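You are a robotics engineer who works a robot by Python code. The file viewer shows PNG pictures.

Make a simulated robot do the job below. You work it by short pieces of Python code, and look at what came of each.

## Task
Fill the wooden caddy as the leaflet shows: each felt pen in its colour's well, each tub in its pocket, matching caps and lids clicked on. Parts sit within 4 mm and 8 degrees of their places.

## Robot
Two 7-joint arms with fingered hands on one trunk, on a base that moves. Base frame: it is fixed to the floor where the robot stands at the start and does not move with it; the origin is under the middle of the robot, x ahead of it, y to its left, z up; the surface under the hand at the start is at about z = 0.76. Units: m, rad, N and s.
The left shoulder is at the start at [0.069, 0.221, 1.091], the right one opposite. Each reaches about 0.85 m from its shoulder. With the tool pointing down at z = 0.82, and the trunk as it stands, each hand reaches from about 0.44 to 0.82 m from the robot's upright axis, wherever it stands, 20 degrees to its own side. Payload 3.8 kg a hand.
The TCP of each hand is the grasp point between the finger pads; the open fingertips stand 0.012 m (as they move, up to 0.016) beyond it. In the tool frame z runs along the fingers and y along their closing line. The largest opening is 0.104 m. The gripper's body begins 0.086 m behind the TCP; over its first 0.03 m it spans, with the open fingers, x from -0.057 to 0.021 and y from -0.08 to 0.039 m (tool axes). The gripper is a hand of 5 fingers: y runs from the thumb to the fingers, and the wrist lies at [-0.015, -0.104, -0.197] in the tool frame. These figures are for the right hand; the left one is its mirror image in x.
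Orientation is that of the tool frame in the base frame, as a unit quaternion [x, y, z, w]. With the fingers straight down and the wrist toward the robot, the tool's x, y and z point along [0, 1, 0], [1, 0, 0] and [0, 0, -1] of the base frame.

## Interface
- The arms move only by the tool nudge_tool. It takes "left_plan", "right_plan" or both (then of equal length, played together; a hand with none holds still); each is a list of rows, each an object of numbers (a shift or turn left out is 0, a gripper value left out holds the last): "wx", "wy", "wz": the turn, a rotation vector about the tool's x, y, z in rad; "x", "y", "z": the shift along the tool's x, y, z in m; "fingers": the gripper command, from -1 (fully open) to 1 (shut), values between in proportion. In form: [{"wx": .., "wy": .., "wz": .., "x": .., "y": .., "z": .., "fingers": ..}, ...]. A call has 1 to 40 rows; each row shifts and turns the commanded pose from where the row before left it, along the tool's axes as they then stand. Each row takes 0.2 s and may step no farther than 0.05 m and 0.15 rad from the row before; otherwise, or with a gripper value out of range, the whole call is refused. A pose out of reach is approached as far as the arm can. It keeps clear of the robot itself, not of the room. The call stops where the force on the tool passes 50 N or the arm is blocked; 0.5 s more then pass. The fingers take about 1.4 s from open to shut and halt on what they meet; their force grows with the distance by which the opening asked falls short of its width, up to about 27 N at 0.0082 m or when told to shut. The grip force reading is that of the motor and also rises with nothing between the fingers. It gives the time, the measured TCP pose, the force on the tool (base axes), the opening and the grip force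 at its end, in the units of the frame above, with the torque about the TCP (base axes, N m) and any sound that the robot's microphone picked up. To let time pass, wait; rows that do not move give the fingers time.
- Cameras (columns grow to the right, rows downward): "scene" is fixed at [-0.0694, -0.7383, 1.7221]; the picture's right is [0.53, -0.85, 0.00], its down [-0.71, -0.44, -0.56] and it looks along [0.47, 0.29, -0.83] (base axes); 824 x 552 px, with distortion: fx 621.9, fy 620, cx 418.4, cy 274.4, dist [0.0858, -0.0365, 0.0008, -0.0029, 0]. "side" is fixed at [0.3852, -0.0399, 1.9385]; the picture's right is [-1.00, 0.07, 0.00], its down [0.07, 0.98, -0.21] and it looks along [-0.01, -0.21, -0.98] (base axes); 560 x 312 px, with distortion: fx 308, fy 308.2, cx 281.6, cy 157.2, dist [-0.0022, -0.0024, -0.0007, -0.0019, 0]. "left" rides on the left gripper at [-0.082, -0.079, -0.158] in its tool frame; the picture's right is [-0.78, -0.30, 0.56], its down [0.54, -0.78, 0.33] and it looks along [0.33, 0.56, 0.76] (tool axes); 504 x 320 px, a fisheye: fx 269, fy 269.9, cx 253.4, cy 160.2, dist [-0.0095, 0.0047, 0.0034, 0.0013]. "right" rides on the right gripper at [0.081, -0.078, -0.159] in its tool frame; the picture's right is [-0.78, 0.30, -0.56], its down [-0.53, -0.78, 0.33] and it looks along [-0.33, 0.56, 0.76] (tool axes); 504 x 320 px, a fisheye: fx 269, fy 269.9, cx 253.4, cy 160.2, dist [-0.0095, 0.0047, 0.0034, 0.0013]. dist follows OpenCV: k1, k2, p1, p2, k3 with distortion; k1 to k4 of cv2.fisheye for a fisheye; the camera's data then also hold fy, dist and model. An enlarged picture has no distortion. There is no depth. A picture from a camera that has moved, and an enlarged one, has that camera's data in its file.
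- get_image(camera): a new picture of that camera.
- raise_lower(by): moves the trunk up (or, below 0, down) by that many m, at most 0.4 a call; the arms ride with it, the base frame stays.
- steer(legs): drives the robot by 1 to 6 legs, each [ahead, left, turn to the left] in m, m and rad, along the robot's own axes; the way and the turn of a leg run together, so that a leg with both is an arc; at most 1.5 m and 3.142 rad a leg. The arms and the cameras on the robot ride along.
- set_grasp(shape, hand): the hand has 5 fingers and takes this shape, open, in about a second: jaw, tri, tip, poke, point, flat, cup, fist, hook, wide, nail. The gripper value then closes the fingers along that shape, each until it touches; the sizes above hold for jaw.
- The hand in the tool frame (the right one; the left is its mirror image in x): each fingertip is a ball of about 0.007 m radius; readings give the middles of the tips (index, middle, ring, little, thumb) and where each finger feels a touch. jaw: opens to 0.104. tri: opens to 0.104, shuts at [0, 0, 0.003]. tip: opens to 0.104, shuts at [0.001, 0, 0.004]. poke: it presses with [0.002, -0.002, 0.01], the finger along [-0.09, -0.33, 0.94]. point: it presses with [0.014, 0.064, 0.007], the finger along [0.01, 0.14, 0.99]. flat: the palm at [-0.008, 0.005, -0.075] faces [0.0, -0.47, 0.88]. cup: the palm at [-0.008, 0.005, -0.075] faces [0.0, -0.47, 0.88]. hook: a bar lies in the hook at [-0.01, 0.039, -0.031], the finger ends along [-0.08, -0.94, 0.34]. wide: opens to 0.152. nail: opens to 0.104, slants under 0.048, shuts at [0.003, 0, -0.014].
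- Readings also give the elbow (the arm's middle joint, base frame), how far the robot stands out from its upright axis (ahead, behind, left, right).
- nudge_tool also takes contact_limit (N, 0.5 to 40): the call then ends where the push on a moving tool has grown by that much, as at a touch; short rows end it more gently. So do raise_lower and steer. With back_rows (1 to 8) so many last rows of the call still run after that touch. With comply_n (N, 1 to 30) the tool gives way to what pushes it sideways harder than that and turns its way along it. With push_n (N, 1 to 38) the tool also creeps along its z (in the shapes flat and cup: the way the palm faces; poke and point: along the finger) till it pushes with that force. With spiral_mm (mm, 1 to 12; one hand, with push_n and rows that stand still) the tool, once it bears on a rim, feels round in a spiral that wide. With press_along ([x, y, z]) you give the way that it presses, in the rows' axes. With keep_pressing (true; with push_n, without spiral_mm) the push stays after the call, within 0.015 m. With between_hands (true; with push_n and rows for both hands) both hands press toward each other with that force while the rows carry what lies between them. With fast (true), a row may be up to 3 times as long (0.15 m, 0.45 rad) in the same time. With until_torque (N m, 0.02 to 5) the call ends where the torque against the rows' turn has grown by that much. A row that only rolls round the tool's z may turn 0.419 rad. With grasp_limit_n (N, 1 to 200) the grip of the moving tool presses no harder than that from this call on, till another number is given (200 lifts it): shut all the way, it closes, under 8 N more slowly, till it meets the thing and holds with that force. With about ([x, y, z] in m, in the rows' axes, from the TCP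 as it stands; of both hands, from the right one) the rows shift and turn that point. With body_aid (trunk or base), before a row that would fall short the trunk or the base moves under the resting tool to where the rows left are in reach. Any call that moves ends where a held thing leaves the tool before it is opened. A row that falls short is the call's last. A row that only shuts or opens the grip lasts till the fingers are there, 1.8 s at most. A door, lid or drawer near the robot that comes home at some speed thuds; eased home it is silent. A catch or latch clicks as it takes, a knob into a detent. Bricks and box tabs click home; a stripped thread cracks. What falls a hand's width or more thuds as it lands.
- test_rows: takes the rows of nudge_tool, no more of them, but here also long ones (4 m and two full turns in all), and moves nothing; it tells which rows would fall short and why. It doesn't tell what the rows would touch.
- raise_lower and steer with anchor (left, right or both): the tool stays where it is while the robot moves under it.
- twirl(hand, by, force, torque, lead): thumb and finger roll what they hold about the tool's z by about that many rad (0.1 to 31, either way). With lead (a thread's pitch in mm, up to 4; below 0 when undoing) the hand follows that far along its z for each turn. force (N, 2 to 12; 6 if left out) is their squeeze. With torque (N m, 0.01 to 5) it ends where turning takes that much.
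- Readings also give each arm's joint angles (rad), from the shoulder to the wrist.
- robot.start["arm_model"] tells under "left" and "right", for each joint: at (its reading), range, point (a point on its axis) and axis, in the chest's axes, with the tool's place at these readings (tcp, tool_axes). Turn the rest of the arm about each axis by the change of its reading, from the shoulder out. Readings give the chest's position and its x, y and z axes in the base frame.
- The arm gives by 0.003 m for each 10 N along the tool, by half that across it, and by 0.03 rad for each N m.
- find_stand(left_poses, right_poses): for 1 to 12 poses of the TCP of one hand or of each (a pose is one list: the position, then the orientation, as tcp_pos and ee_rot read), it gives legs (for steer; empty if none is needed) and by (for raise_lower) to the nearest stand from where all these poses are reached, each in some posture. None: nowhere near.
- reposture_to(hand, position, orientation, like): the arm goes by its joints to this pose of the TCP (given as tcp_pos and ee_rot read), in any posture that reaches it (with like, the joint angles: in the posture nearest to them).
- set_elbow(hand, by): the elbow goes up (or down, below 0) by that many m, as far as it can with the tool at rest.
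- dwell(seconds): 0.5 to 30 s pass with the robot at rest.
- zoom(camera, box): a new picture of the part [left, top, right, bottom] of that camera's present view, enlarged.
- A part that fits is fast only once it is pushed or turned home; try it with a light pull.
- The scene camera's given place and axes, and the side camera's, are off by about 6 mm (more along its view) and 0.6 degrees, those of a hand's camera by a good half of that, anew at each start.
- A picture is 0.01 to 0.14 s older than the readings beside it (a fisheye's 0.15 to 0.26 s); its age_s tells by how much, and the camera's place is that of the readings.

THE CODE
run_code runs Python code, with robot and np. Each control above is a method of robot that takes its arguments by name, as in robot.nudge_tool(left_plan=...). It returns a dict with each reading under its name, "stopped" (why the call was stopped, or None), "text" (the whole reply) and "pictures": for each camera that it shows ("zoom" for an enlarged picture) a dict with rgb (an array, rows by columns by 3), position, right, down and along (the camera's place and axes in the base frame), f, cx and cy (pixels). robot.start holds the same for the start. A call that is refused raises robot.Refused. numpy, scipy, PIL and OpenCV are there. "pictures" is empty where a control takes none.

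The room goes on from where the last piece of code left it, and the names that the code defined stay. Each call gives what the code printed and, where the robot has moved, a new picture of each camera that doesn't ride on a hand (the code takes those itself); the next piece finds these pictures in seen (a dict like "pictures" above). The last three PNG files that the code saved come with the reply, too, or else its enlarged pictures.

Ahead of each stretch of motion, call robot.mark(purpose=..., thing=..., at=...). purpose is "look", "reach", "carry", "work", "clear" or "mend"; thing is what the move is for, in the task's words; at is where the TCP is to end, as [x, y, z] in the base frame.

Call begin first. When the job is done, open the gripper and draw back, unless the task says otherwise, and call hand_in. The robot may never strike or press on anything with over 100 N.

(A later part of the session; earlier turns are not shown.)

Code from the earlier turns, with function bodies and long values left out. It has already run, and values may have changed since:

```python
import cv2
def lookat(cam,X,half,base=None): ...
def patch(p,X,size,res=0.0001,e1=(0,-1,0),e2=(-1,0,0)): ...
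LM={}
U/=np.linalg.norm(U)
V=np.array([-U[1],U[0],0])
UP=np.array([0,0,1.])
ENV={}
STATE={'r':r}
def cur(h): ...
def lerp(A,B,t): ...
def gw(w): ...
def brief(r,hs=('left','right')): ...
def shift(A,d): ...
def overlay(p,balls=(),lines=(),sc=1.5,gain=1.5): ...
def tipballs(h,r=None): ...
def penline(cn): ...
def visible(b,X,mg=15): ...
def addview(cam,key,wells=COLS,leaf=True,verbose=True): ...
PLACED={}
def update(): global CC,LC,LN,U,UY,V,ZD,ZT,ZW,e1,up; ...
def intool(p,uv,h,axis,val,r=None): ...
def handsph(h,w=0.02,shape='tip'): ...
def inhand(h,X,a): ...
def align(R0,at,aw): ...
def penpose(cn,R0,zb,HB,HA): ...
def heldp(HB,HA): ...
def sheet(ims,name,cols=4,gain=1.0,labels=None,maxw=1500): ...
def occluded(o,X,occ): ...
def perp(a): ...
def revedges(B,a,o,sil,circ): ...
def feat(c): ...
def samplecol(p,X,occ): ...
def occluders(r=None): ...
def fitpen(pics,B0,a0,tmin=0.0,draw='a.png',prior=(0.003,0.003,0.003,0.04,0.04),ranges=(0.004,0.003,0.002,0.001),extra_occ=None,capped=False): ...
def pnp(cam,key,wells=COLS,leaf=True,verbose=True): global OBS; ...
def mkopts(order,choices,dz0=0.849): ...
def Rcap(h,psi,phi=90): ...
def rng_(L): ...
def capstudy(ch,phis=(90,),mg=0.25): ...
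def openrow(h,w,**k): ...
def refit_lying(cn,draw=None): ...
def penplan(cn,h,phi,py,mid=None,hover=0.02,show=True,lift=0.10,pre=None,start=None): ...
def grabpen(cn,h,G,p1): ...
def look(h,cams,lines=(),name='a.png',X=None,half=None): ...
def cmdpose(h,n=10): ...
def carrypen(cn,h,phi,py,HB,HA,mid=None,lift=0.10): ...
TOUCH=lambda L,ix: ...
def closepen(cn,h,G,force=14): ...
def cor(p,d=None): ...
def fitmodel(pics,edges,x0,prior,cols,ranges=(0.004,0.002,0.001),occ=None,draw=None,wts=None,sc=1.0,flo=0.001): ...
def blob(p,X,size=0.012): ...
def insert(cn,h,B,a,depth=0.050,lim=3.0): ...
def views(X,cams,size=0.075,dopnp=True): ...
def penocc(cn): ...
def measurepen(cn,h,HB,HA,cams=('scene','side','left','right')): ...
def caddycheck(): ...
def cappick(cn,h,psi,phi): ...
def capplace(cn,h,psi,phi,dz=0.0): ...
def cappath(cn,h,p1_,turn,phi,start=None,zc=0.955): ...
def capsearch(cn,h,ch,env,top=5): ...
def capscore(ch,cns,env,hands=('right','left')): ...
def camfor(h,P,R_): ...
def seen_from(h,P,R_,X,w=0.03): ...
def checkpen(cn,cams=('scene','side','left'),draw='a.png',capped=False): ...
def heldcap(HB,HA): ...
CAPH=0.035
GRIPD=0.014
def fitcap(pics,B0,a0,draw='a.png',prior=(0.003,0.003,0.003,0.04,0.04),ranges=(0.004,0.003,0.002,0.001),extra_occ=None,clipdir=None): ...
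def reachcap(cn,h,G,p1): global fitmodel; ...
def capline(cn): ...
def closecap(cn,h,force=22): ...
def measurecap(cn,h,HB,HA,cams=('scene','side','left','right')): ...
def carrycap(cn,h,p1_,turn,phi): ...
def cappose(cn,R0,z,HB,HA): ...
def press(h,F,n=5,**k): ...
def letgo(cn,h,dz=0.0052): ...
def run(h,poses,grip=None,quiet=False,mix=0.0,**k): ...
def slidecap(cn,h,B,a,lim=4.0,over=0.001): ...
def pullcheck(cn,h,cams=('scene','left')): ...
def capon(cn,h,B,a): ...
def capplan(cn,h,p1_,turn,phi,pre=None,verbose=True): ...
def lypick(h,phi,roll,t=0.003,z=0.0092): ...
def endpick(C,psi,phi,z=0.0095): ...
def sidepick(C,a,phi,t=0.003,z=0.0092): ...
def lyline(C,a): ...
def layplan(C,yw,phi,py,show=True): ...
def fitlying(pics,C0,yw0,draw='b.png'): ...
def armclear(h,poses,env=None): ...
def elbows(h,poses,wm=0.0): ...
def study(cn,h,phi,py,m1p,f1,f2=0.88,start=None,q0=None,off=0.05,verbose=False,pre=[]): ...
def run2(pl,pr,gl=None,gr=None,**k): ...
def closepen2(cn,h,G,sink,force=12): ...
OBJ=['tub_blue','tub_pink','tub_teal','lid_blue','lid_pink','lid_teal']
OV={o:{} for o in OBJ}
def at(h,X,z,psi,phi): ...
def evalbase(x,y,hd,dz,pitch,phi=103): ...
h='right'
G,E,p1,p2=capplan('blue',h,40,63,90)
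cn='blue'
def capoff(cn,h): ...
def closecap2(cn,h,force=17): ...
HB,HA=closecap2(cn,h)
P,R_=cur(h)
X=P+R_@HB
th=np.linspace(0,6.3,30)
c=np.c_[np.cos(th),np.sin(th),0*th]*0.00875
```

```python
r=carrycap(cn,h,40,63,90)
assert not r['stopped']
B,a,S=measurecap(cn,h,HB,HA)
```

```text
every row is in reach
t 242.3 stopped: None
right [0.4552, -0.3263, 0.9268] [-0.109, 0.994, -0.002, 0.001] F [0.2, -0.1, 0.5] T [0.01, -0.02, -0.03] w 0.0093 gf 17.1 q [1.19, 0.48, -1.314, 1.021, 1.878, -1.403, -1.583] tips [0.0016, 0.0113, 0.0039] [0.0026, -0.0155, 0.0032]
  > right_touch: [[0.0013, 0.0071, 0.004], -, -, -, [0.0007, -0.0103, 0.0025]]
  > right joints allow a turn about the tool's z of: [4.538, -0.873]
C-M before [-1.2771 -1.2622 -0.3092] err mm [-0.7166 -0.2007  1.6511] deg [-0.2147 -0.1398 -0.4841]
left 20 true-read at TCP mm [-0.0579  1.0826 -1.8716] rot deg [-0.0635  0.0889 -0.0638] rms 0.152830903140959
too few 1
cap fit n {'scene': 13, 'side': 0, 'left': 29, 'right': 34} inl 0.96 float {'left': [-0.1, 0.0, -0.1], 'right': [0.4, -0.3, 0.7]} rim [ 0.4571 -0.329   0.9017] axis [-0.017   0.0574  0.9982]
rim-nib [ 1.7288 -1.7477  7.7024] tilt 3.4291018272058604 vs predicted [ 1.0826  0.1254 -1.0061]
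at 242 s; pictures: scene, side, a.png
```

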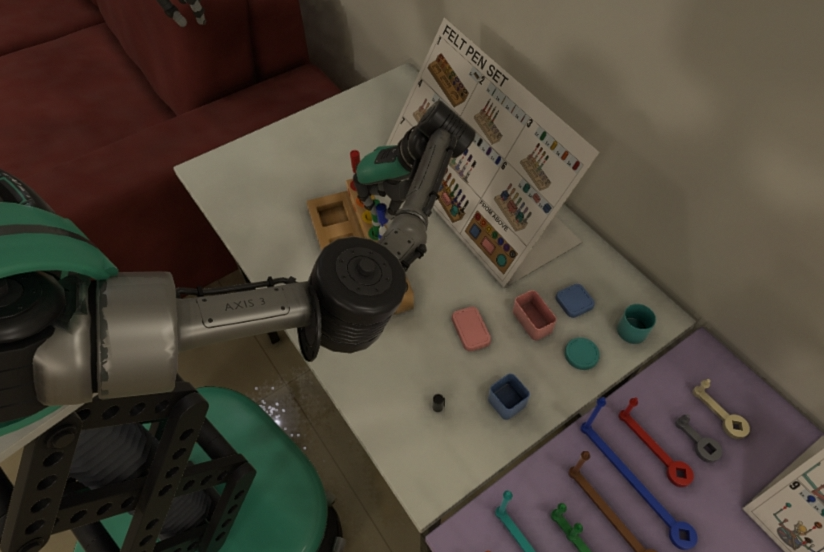

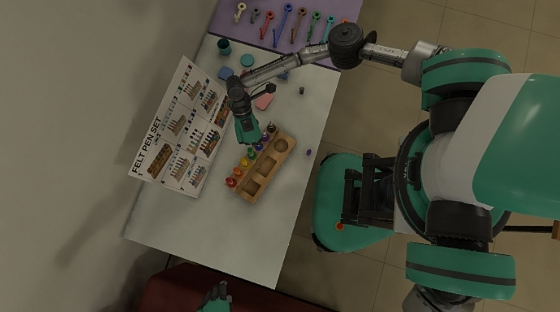

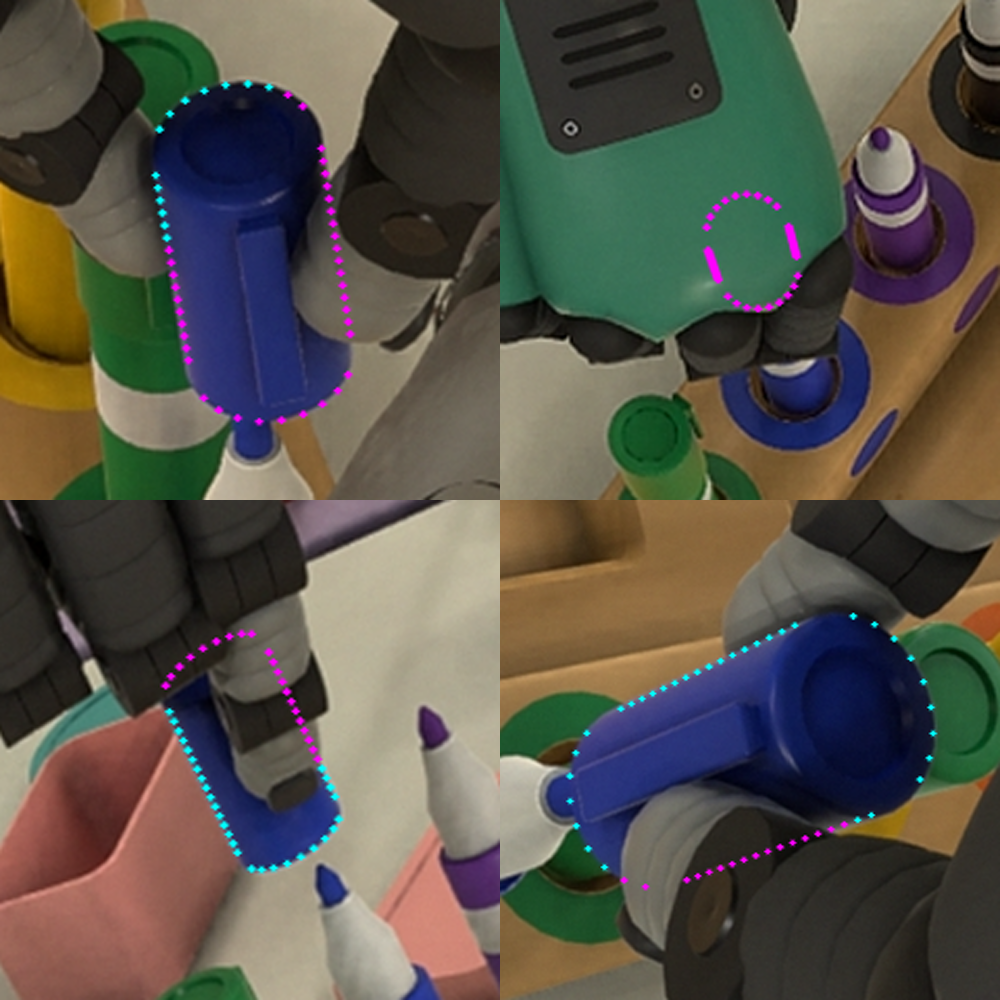

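```python
def capon2(cn,h,B,a):
    HB,HA,d=slidecap(cn,h,B,a)
    if 'snap' not in STATE['r']['text']:
        assert d[2]<4.5,'cap stopped high'
        r=press(h,12); assert 'snap' in r['text'] or 'click' in r['text'],'no click'
    lift=pullcheck(cn,h); PLACED[cn]=True; ENV.pop('cap_'+cn); update(); return lift
lift=capon2(cn,h,B,a)
```

```text
t 244.1 stopped: None
right [0.4545, -0.3248, 0.8924] [-0.109, 0.994, 0.031, -0.002] F [0.5, 0.2, 2.3] T [-0.02, -0.01, -0.05] w 0.0091 gf 17.0 q [1.124, 0.433, -1.283, 0.892, 1.906, -1.403, -1.702] tips [0.0016, 0.0113, 0.0039] [0.0008, -0.0157, 0.0034]
  > right_touch: [[0.0007, 0.0065, 0.0044], -, -, -, [-0.0001, -0.0098, 0.003]]
  > right joints allow a turn about the tool's z of: [4.363, -0.524]
C-M before [ 1.4695 -0.2469 -1.6295] err mm [0.432  0.7931 0.9673] deg [ 0.4322 -0.2186 -0.0068]
rim rel. seat [ 0.3596  0.5771 -0.0358]
t 245.3 stopped: None
right [0.4555, -0.3254, 0.8904] [-0.112, 0.993, 0.03, -0.003] F [0.4, 0.4, 10.9] T [-0.04, -0.01, 0.02] w 0.0095 gf 16.7 q [1.124, 0.417, -1.283, 0.866, 1.904, -1.408, -1.716] tips [0.0016, 0.0113, 0.0039] [0.0008, -0.0157, 0.0034]
  > left_mean force: [0.29, 0.01, 0.05]
  > right_mean force: [-0.11, -0.62, 8.23]
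  > right_touch: [[0.0013, 0.0076, 0.0041], -, -, -, [0.0005, -0.0101, 0.0035]]
  > right joints allow a turn about the tool's z of: [4.363, -0.349]
  > heard: snap
moved mm [ 1.  -0.6 -2. ]
t 246.1 stopped: None
right [0.4551, -0.3264, 0.8972] [-0.112, 0.993, 0.03, -0.005] F [-0.2, -0.3, -0.8] T [0.01, 0.01, -0.04] w 0.0094 gf 16.9 q [1.131, 0.426, -1.276, 0.883, 1.901, -1.421, -1.698] tips [0.0009, 0.0101, 0.0038] [0.0001, -0.0158, 0.0034]
  > right_touch: [[0.0004, 0.0058, 0.004], -, -, -, [-0.0002, -0.0112, 0.0031]]
  > right joints allow a turn about the tool's z of: [4.363, -0.524]
C-M before [-1.489   0.2042 -6.6786] err mm [-0.4 -1.   0.8] deg [-0.0257  0.2277  0.0069]
pen fit n {'scene': 0, 'left': 42} inl 1.00 float {'left': [1.6, 0.3, 0.2]} butt [ 0.4559 -0.3262  0.7763] axis [ 0.0024 -0.0017  1.    ]
pen lifted by mm 6.834870344141056
at 246 s; pictures: scene, side, b.png
```

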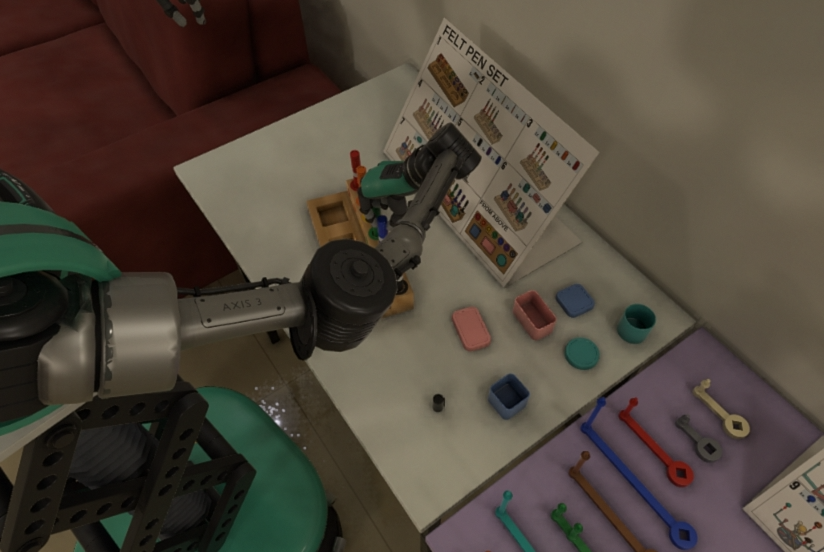

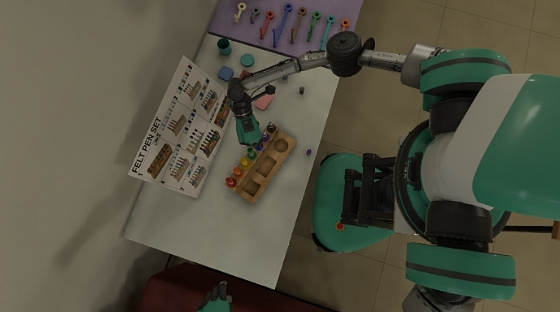

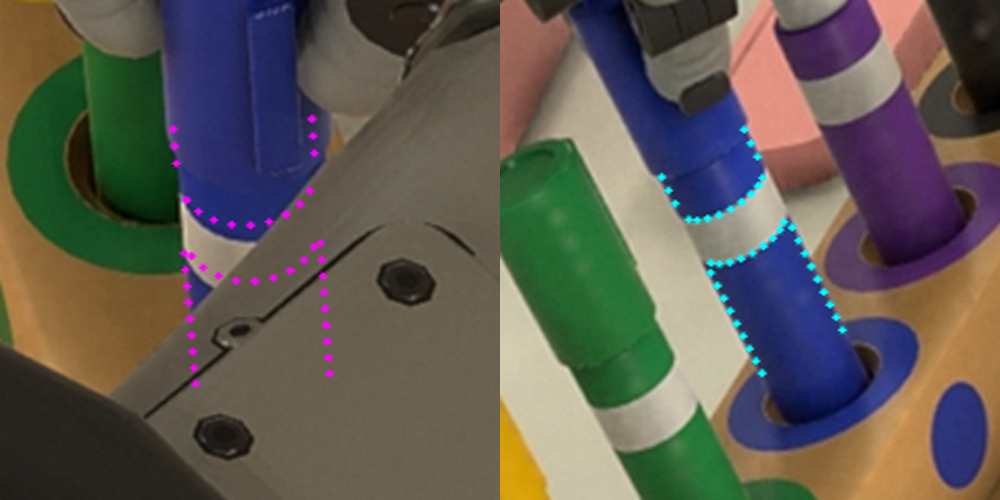

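```python
A=letgo(cn,h,0.0052)
cn='purple'
G,E,p1,p2=capplan(cn,h,110,-4,90,pre=[shift(A,UP*0.065)])
```

```text
t 248.2 stopped: None
right [0.4565, -0.3262, 0.8935] [-0.112, 0.993, 0.03, -0.005] F [1.9, -0.4, 0.1] T [0.0, 0.0, 0.0] w 0.033 gf 0.1 q [1.127, 0.417, -1.276, 0.864, 1.899, -1.419, -1.71] tips [0.0009, 0.0233, 0.0037] [0.0003, -0.0246, 0.0031]
  > left_mean force: [0.08, -0.05, 0.0]
  > right_mean force: [0.08, 0.16, -0.23]
  > right joints allow a turn about the tool's z of: [4.363, -0.524]
11 10 every row is in reach | every row is in reach
[0.55 0.57 0.58 0.63 0.66 0.7  0.74 0.74 0.8  0.86 0.87 0.86 0.8  0.74 0.72 0.67 0.62 0.58 0.54 0.53 0.54 0.58]
reach [(4, 'pen_blue'), (18, 'pen_blue'), (31, 'pen_blue'), (31, 'pen_purple')] (31, 'deck')
carry (27, 'held:pen_purple')
end [(8, 'pen_blue')]
at 248 s; pictures: scene, side
```

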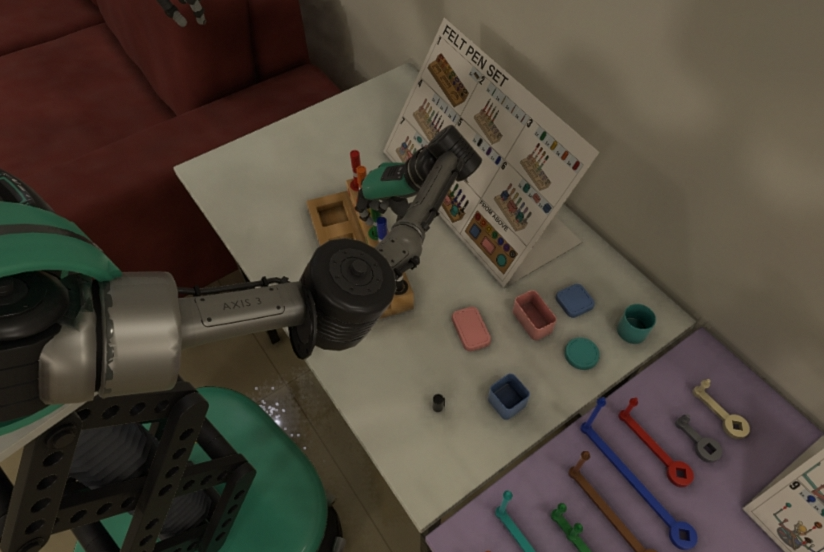

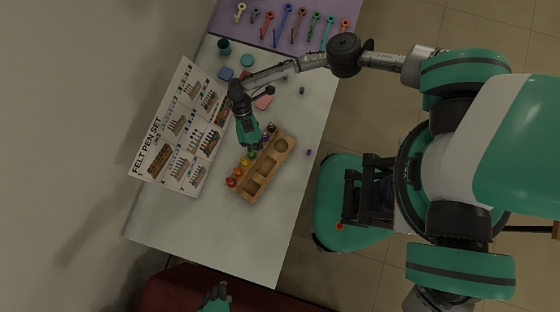

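```python
robot.mark(purpose='reach',thing='purple cap',at=list(map(float,G[0])))
r=run(h,p1,grip=gw(0.032)); capoff(cn,h)
checkpen('blue',capped=True,draw='b.png'); checkpen('purple',draw='c.png')
S=look(h,['scene','side','right','left'],capline(cn))
```

```text
t 250.8 stopped: None
right [0.2651, -0.2966, 0.7852] [-0.176, 0.984, -0.001, -0.002] F [0.0, -0.5, -0.3] T [-0.01, -0.01, 0.01] w 0.0326 gf 0.0 q [0.81, 0.806, -1.431, 1.607, 1.702, -1.063, -1.571] tips [-0.0001, 0.0228, 0.004] [0.0003, -0.0246, 0.0031]
  > right joints allow a turn about the tool's z of: [3.84, -2.443]
C-M before [-0.7805 -0.0244 -1.706 ] err mm [-0.8292 -0.2861  0.7511] deg [-0.1527  0.2059  0.2816]
cap in tool (measured) [-0.5916 -0.3128  3.749 ] (commanded) [-0.1741  0.0233  3.0876] tips mid [ 0.1  -0.9   3.55]
left 20 true-read at TCP mm [-0.2138  0.7062 -1.8106] rot deg [-0.0584  0.0901 -0.0606] rms 0.15431714580399916
pen fit n {'scene': 23, 'side': 34, 'left': 42} inl 0.96 float {'left': [-0.0, -0.1, 0.2]} butt [ 0.4547 -0.3251  0.7692] axis [ 0.0036 -0.0104  0.9999]
blue butt rel well [ -0.9441   1.4044 -46.2177] nib rel well [-0.4969  0.1043 78.2747] tilt 0.6327675589722676
left 20 true-read at TCP mm [-0.2144  0.7072 -1.8088] rot deg [-0.0583  0.09   -0.0605] rms 0.1543640508177512
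pen fit n {'scene': 47, 'side': 37, 'left': 62} inl 0.79 float {'left': [-0.2, 0.1, 0.0]} butt [ 0.4288 -0.3605  0.7695] axis [0.0063 0.009  0.9999]
purple butt rel well [ -0.6129  -1.297  -45.96  ] nib rel well [ 0.1658 -0.1759 78.5326] tilt 0.6281995378685677
at 251 s; pictures: scene, side, b.png, c.png, a.png
```

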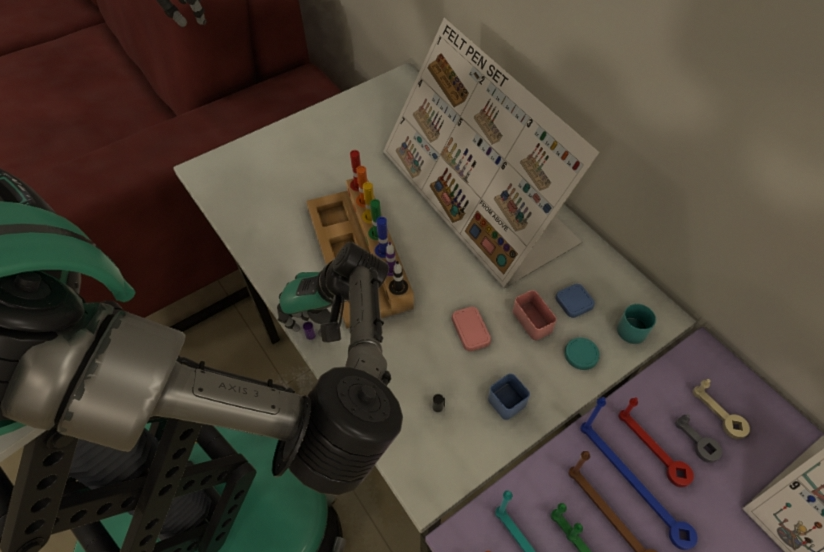

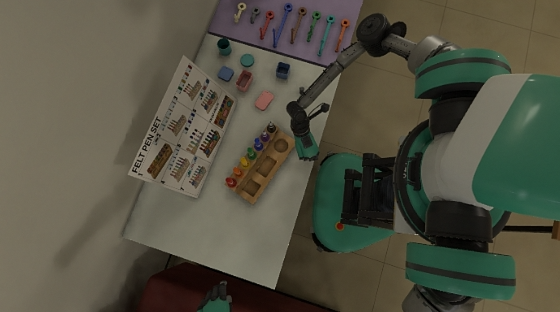

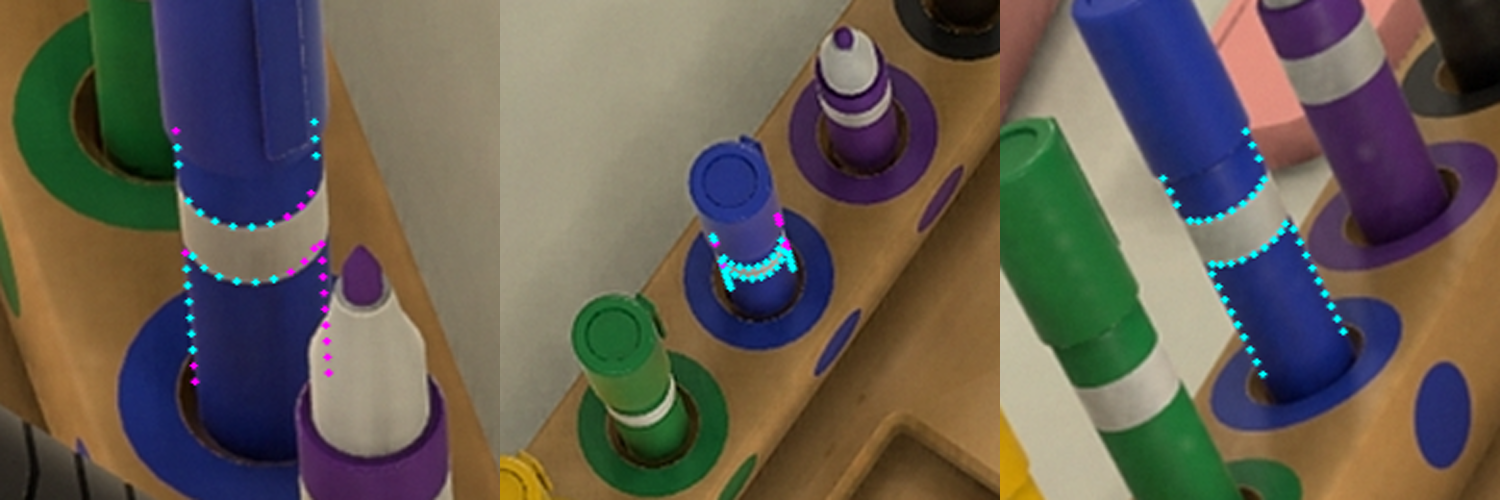

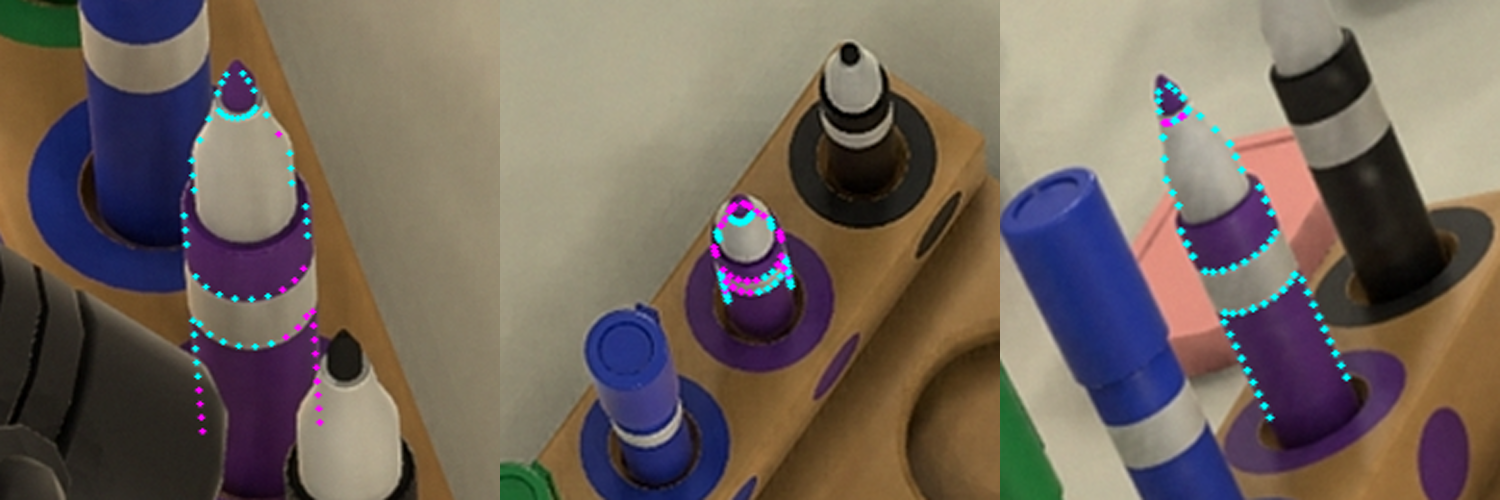

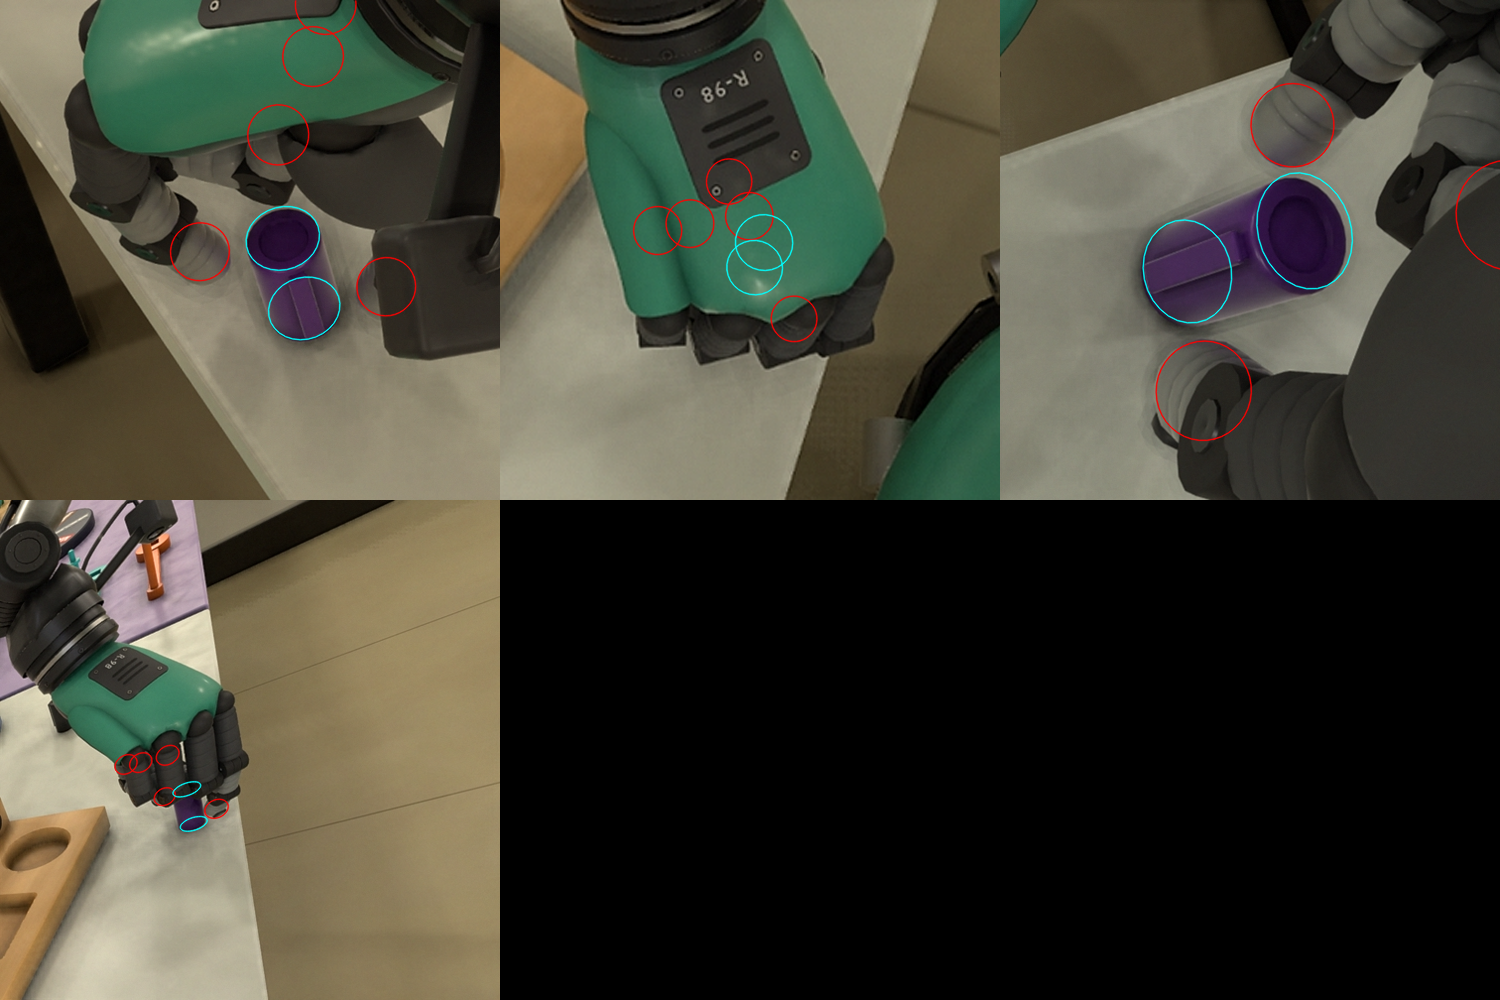

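```python
HB,HA=closecap2(cn,h); print(HB)
r=STATE['r']; t=np.array(r[h+'_fingertips'])
P,R_=cur(h); X=P+R_@HB; th=np.linspace(0,6.3,30); c=np.c_[np.cos(th),np.sin(th),0*th]*0.00875
S=look(h,['scene','right'],[X+c,X+c+UP*CAPH])
```

```text
t 252.7 stopped: None
right [0.2653, -0.2965, 0.7854] [-0.174, 0.985, -0.001, -0.002] F [-0.4, -0.5, 0.0] T [-0.04, -0.01, 0.02] w 0.0121 gf 16.7 q [0.81, 0.806, -1.431, 1.609, 1.7, -1.061, -1.569] tips [0.0011, 0.0102, 0.0042] [0.0009, -0.0154, 0.0028]
  > left_mean force: [0.02, 0.09, 0.0]
  > right_mean force: [0.07, -0.04, 0.21]
  > right_touch: [[0.0011, 0.0058, 0.0037], -, -, -, [0.0011, -0.0112, 0.0032]]
  > right joints allow a turn about the tool's z of: [3.84, -2.443]
tip separation 0.0256
[-0.0005 -0.0026  0.0249]
at 253 s; pictures: scene, side, a.png
```

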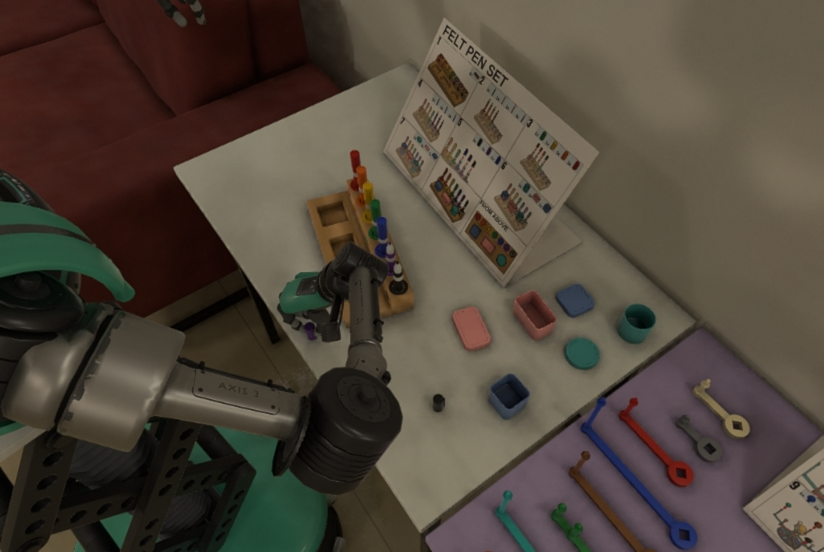

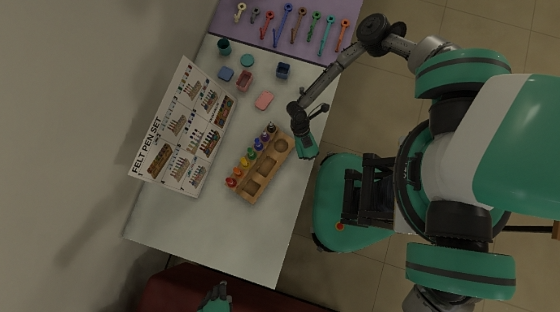

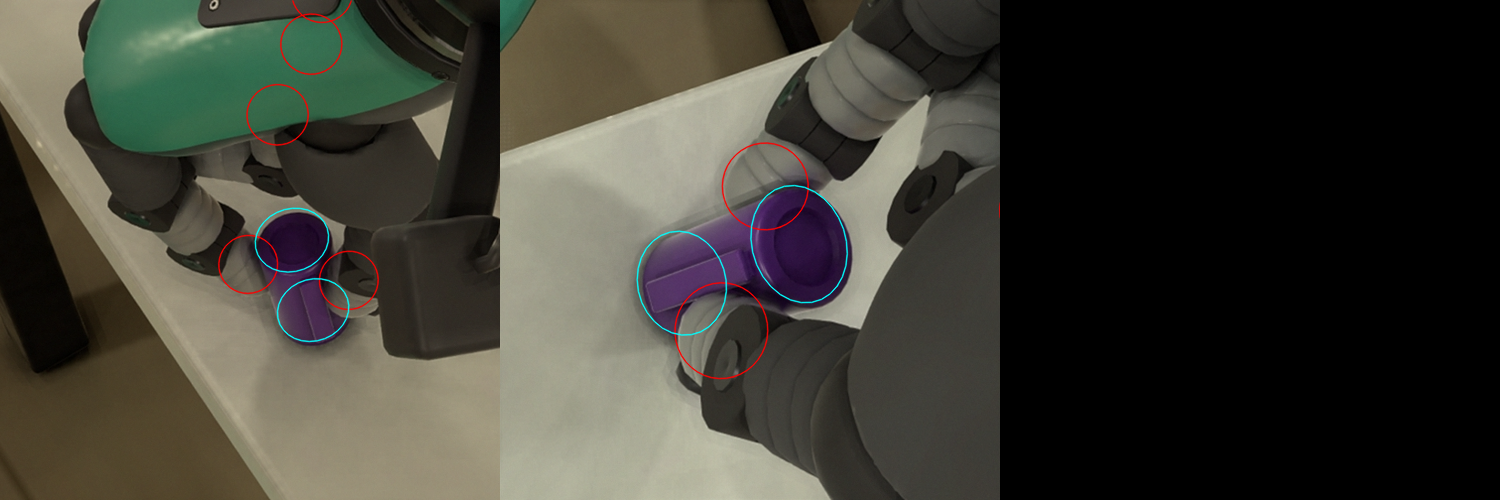

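```python
def clipsheet(cols,name='a.png',cams=('side',)):
    ims=[]
    for cam in cams:
        b=robot.get_image(camera=cam)['pictures'][cam]
        for c_ in cols:
            top=LM['well_'+c_]+UP*0.0835; pp=lookat(cam,top,{'side':26,'scene':46,'left':42,'right':42}[cam],b); im,PP=patch(cor(pp),top,0.03,0.0001,e1=U,e2=-V); im=np.clip(im*1.7,0,255).astype(np.uint8)
            cv2.line(im,(150,150),(175,150),(255,255,255),1); cv2.line(im,(280,150),(299,150),(255,255,255),1); ims.append(im)
    sheet(ims,name,len(cols),maxw=1500)
clipsheet(['red','orange','yellow','green','blue'],cams=('side','scene'))
```

```text
at 253 s; pictures: a.png
```

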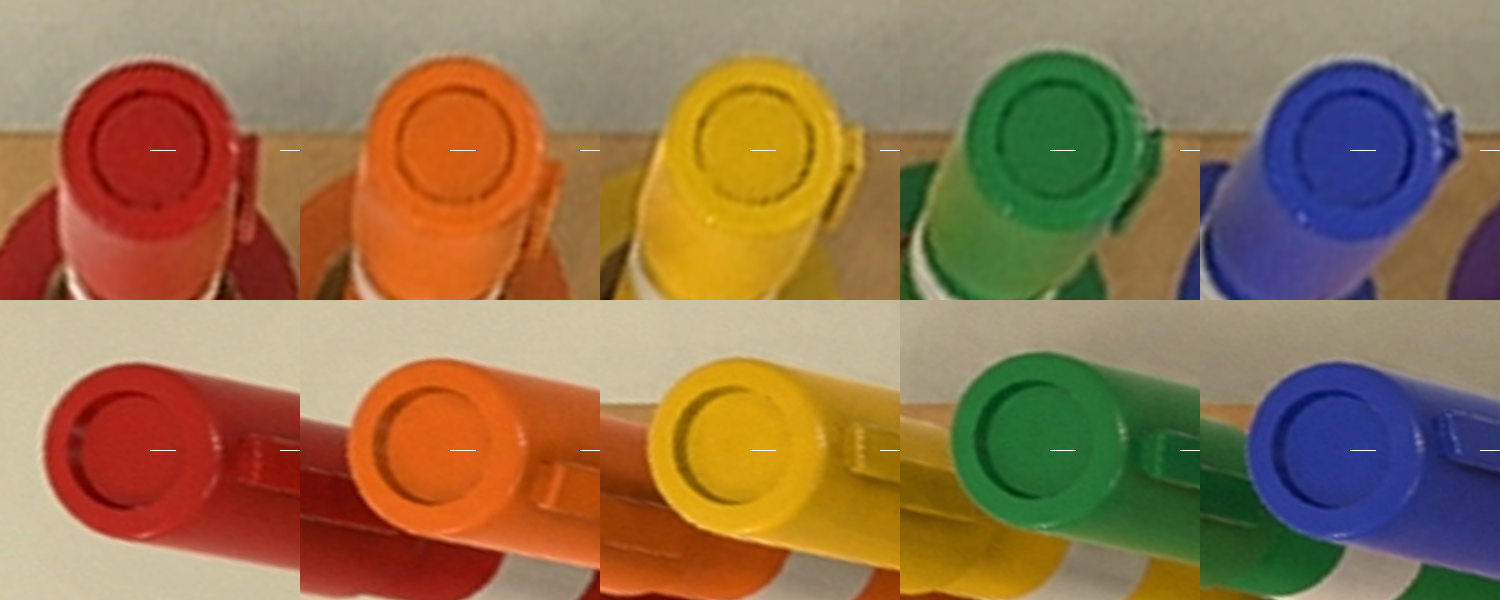

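```python
r=carrycap(cn,h,110,-9,90)
assert not r['stopped']
B,a,S=measurecap(cn,h,HB,HA)
```

```text
every row is in reach
t 255.1 stopped: None
right [0.4299, -0.3591, 0.9256] [-0.095, 0.995, -0.001, 0.001] F [0.0, 0.2, 0.4] T [0.0, 0.02, -0.03] w 0.012 gf 16.9 q [1.129, 0.63, -1.265, 1.175, 1.868, -1.396, -1.559] tips [0.0011, 0.0102, 0.0042] [0.0008, -0.0153, 0.0013]
  > right_touch: [[0.0014, 0.0067, 0.0041], -, -, -, [0.0007, -0.0114, 0.003]]
  > right joints allow a turn about the tool's z of: [4.189, -1.571]
C-M before [ 0.3105 -0.4273 -1.0325] err mm [ 0.2863 -0.2932  0.4511] deg [-0.1031 -0.1251 -0.0922]
left 20 true-read at TCP mm [-0.1166  0.9317 -1.7959] rot deg [-0.05    0.0728 -0.0585] rms 0.15473147578118426
too few 0
cap fit n {'scene': 32, 'side': 0, 'left': 18, 'right': 35} inl 0.98 float {'left': [0.2, -0.0, 0.0], 'right': [-1.2, -0.6, 0.2]} rim [ 0.4313 -0.3618  0.9015] axis [0.0017 0.0179 0.9998]
rim-nib [ 1.7574 -2.4542  7.4656] tilt 1.030425393452884 vs predicted [ 0.3999 -0.178   0.7961]
at 255 s; pictures: scene, side, a.png
```

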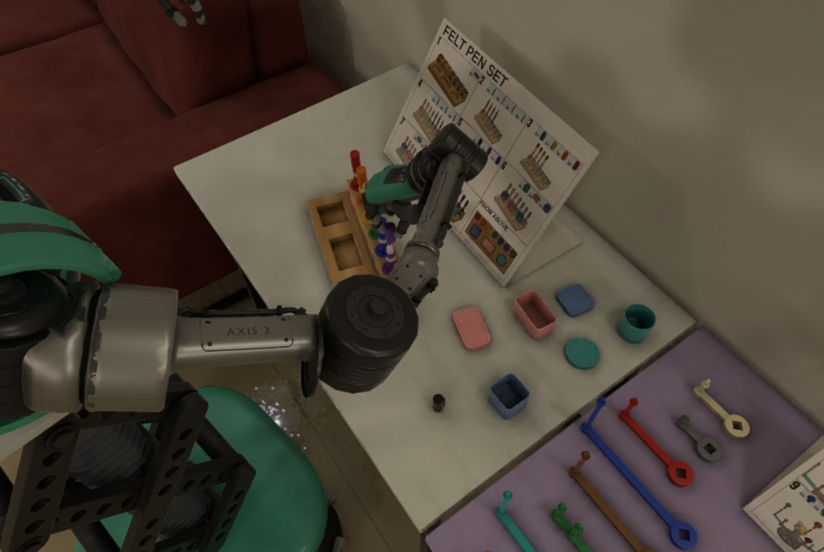

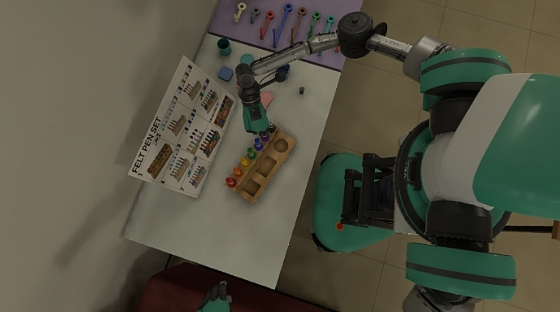

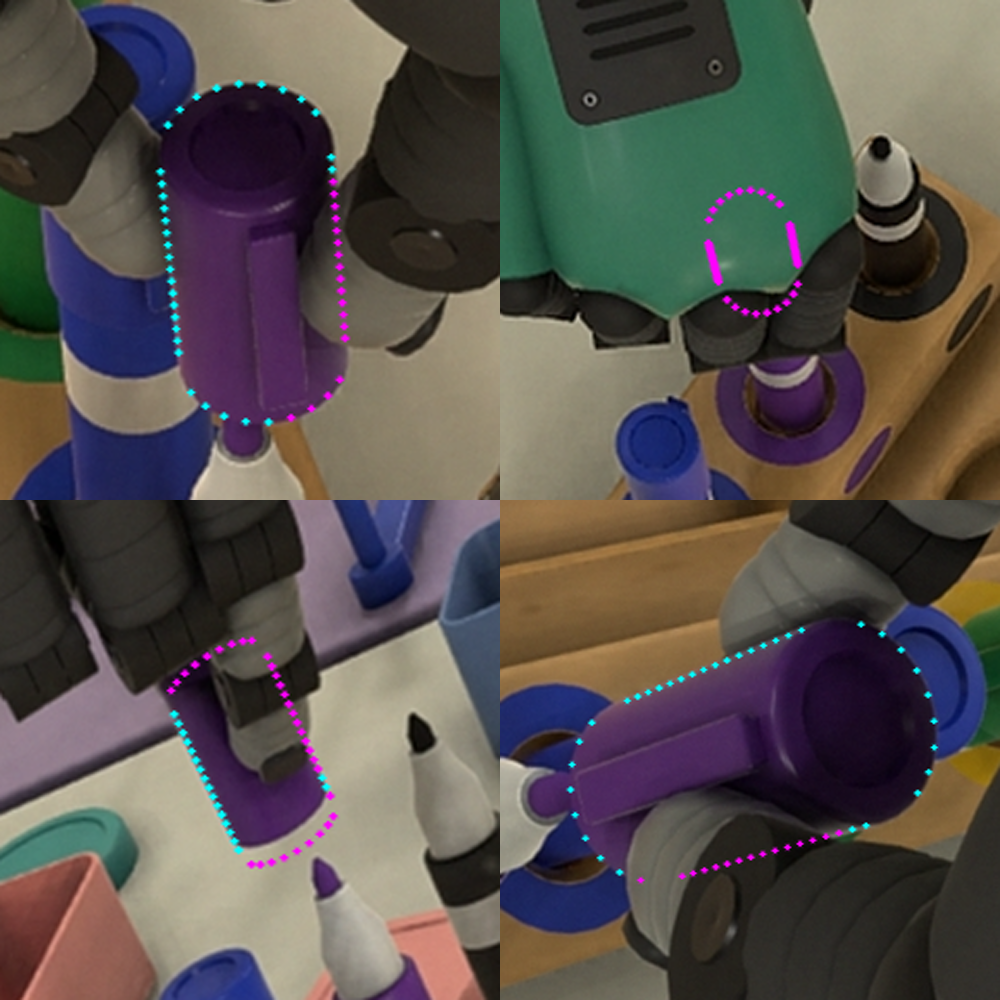

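```python
lift=capon2(cn,h,B,a)
```

```text
t 256.9 stopped: None
right [0.429, -0.3579, 0.8919] [-0.095, 0.995, 0.008, 0.002] F [-0.1, 1.3, 2.3] T [0.01, 0.0, -0.03] w 0.012 gf 17.2 q [1.075, 0.592, -1.26, 1.1, 1.861, -1.367, -1.63] tips [0.0011, 0.0106, 0.0039] [0.0008, -0.0153, 0.0013]
  > right_touch: [[0.0011, 0.0062, 0.0041], -, -, -, [0.0009, -0.0106, 0.0036]]
  > right joints allow a turn about the tool's z of: [4.189, -1.571]
C-M before [-0.9777  0.3656  0.2514] err mm [ 0.9807 -0.9094  1.5621] deg [0.0121 0.0798 0.0019]
rim rel. seat [ 1.03   -0.9922  0.5597]
t 258.1 stopped: None
right [0.4288, -0.3565, 0.8899] [-0.095, 0.995, 0.009, 0.005] F [0.0, -1.5, 11.5] T [0.0, -0.02, 0.0] w 0.0122 gf 17.5 q [1.07, 0.586, -1.258, 1.093, 1.857, -1.361, -1.637] tips [0.0011, 0.0106, 0.0039] [0.0008, -0.0153, 0.0013]
  > left_mean force: [-0.24, 0.19, 0.21]
  > right_mean force: [0.06, -0.45, 8.17]
  > right_touch: [[0.0012, 0.0067, 0.0037], -, -, -, [0.0009, -0.0101, 0.002]]
  > right joints allow a turn about the tool's z of: [4.189, -1.571]
  > heard: snap
moved mm [-0.2  1.4 -2. ]
t 258.9 stopped: None
right [0.4284, -0.3568, 0.8972] [-0.095, 0.995, 0.009, 0.005] F [0.4, -0.7, -0.7] T [0.01, 0.01, 0.04] w 0.012 gf 16.7 q [1.077, 0.597, -1.25, 1.112, 1.855, -1.37, -1.623] tips [0.0011, 0.0106, 0.0039] [-0.0008, -0.0144, 0.0023]
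  > right_touch: [[0.0014, 0.0062, 0.0034], -, -, -, [0.0009, -0.0095, 0.0024]]
  > right joints allow a turn about the tool's z of: [4.189, -1.571]
C-M before [-0.9676 -0.4354 -6.572 ] err mm [-0.4 -0.3  1.3] deg [0. 0. 0.]
pen fit n {'scene': 3, 'left': 42} inl 0.98 float {'left': [1.2, 0.3, 0.2]} butt [ 0.4292 -0.3587  0.7754] axis [ 0.0023 -0.0008  1.    ]
pen lifted by mm 5.946351220721027
at 259 s; pictures: scene, side, b.png
```

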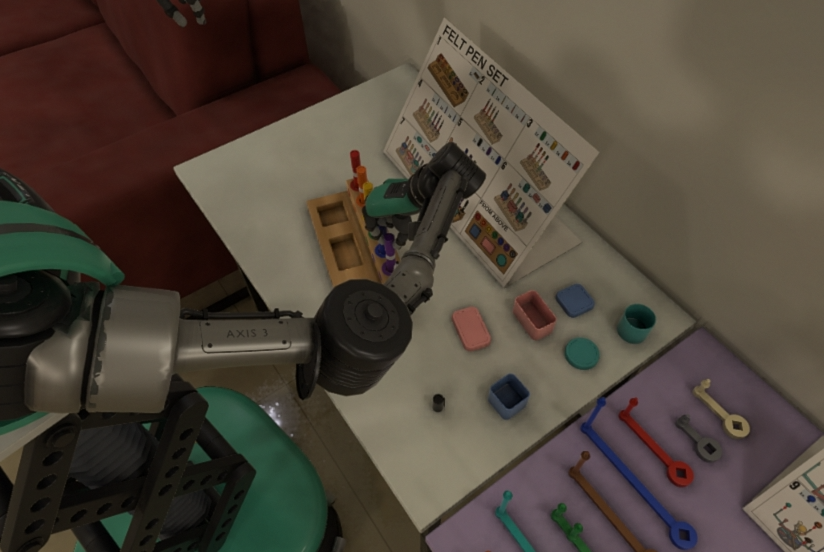

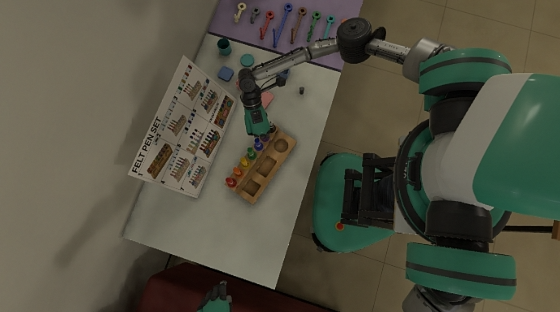

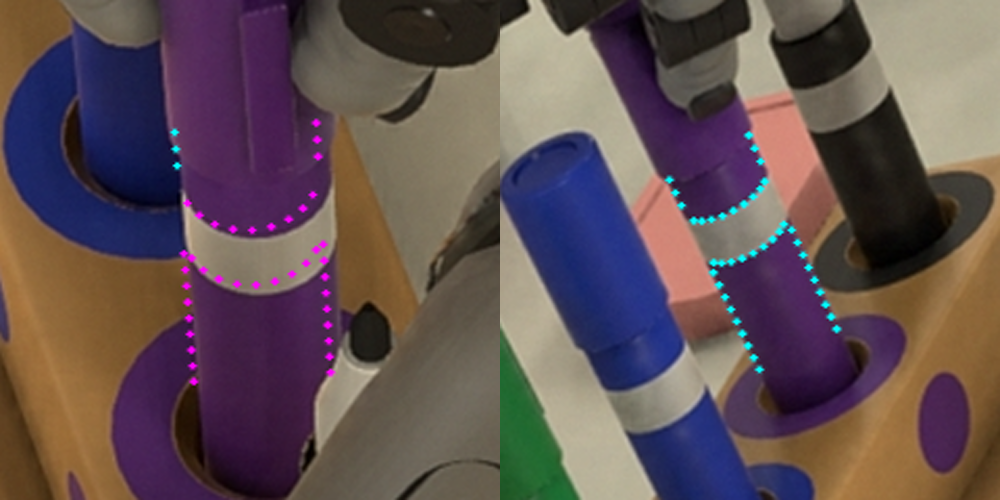

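```python
A=letgo(cn,h,0.0052)
cn='black'
for ps in (30,60):
    G,E,p1,p2=capplan(cn,h,ps,-79,90,pre=[shift(A,UP*0.065)])
```

```text
t 260.7 stopped: None
right [0.4315, -0.3586, 0.8931] [-0.095, 0.995, 0.009, 0.005] F [-0.9, 0.9, 0.3] T [-0.02, 0.01, -0.01] w 0.0329 gf 0.1 q [1.072, 0.592, -1.25, 1.103, 1.854, -1.368, -1.628] tips [-0.0005, 0.0236, 0.0045] [-0.0004, -0.0235, 0.0029]
  > left_mean force: [-0.18, -0.08, -0.21]
  > right_mean force: [0.08, 0.07, -0.02]
  > right joints allow a turn about the tool's z of: [4.189, -1.571]
15 15 every row is in reach | every row is in reach
[0.58 0.51 0.48 0.48 0.48 0.53 0.58 0.63 0.68 0.72 0.73 0.73 0.8  0.89 0.86 0.84 0.79 0.68 0.58 0.5  0.43 0.39 0.36 0.35 0.36 0.4  0.41 0.34 0.35
 0.37 0.44]
reach [(4, 'pen_purple'), (19, 'pen_purple'), (33, 'pen_purple'), (31, 'pen_purple')] (26, 'pen_black')
carry (26, 'held:pen_black')
end [(25, 'pen_purple')]
12 15 every row is in reach | every row is in reach
[0.58 0.51 0.47 0.51 0.54 0.58 0.61 0.64 0.67 0.72 0.7  0.67 0.65 0.61 0.54 0.54 0.55 0.54 0.54 0.49 0.45 0.43 0.42 0.43 0.45 0.47 0.47 0.47]
reach [(4, 'pen_purple'), (20, 'pen_purple'), (31, 'pen_purple'), (28, 'pen_black')] (28, 'pen_black')
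carry (26, 'held:pen_black')
end [(19, 'pen_purple')]
at 261 s; pictures: scene, side
```

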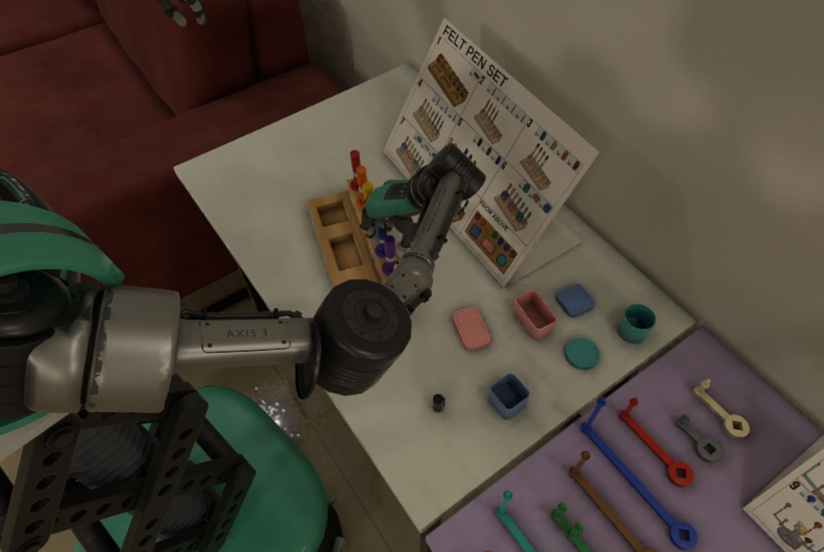

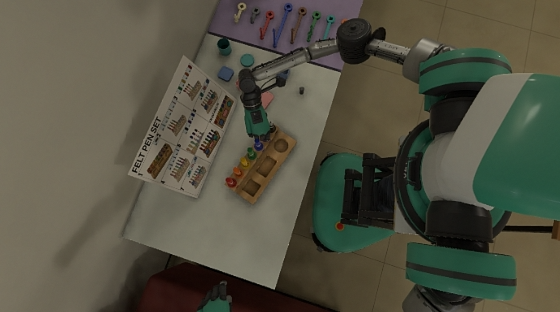

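```python
robot.mark(purpose='reach',thing='black cap',at=list(map(float,G[0])))
r=run(h,p1,grip=gw(0.032)); capoff(cn,h)
checkpen('purple',capped=True,draw='b.png'); checkpen('black',draw='c.png')
S=look(h,['scene','side','right'],capline(cn))
```

```text
t 263.5 stopped: None
right [0.2686, -0.5541, 0.7857] [0.257, 0.967, 0.002, 0.0] F [0.4, 0.0, -0.6] T [-0.02, 0.03, 0.0] w 0.0327 gf 0.2 q [0.597, 1.223, -1.206, 1.372, 2.199, -0.806, -1.667] tips [-0.0005, 0.0236, 0.0045] [-0.0004, -0.0235, 0.0029]
  > right joints allow a turn about the tool's z of: [0.524, -2.094]
C-M before [-2.8117  1.4741 -0.9883] err mm [-2.0691  0.2493  1.2511] deg [ 0.2212 -0.0593  0.2331]
cap in tool (measured) [-1.623   0.4957  4.2514] (commanded) [-0.2867  0.1059  3.4772] tips mid [-0.45  0.05  3.7 ]
left 20 true-read at TCP mm [-0.1308  0.6555 -1.6999] rot deg [-0.0487  0.0813 -0.0567] rms 0.15141655684830257
pen fit n {'scene': 24, 'side': 36, 'left': 42} inl 0.93 float {'left': [-0.0, -0.0, 0.1]} butt [ 0.4289 -0.3587  0.7692] axis [ 0.003  -0.0098  0.9999]
purple butt rel well [ -0.5181   0.4451 -46.2217] nib rel well [-0.1467 -0.7704 78.2719] tilt 0.5849632386593108
left 20 true-read at TCP mm [-0.1311  0.6571 -1.6966] rot deg [-0.0485  0.0813 -0.0567] rms 0.151122265336339
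pen fit n {'scene': 60, 'side': 44, 'left': 62} inl 0.78 float {'left': [0.0, 0.1, 0.1]} butt [ 0.4026 -0.3924  0.7696] axis [ 0.0034 -0.0036  1.    ]
black butt rel well [ -0.4433  -0.5076 -45.8309] nib rel well [-0.0196 -0.9526 78.6675] tilt 0.28277214989886584
at 264 s; pictures: scene, side, b.png, c.png, a.png
```

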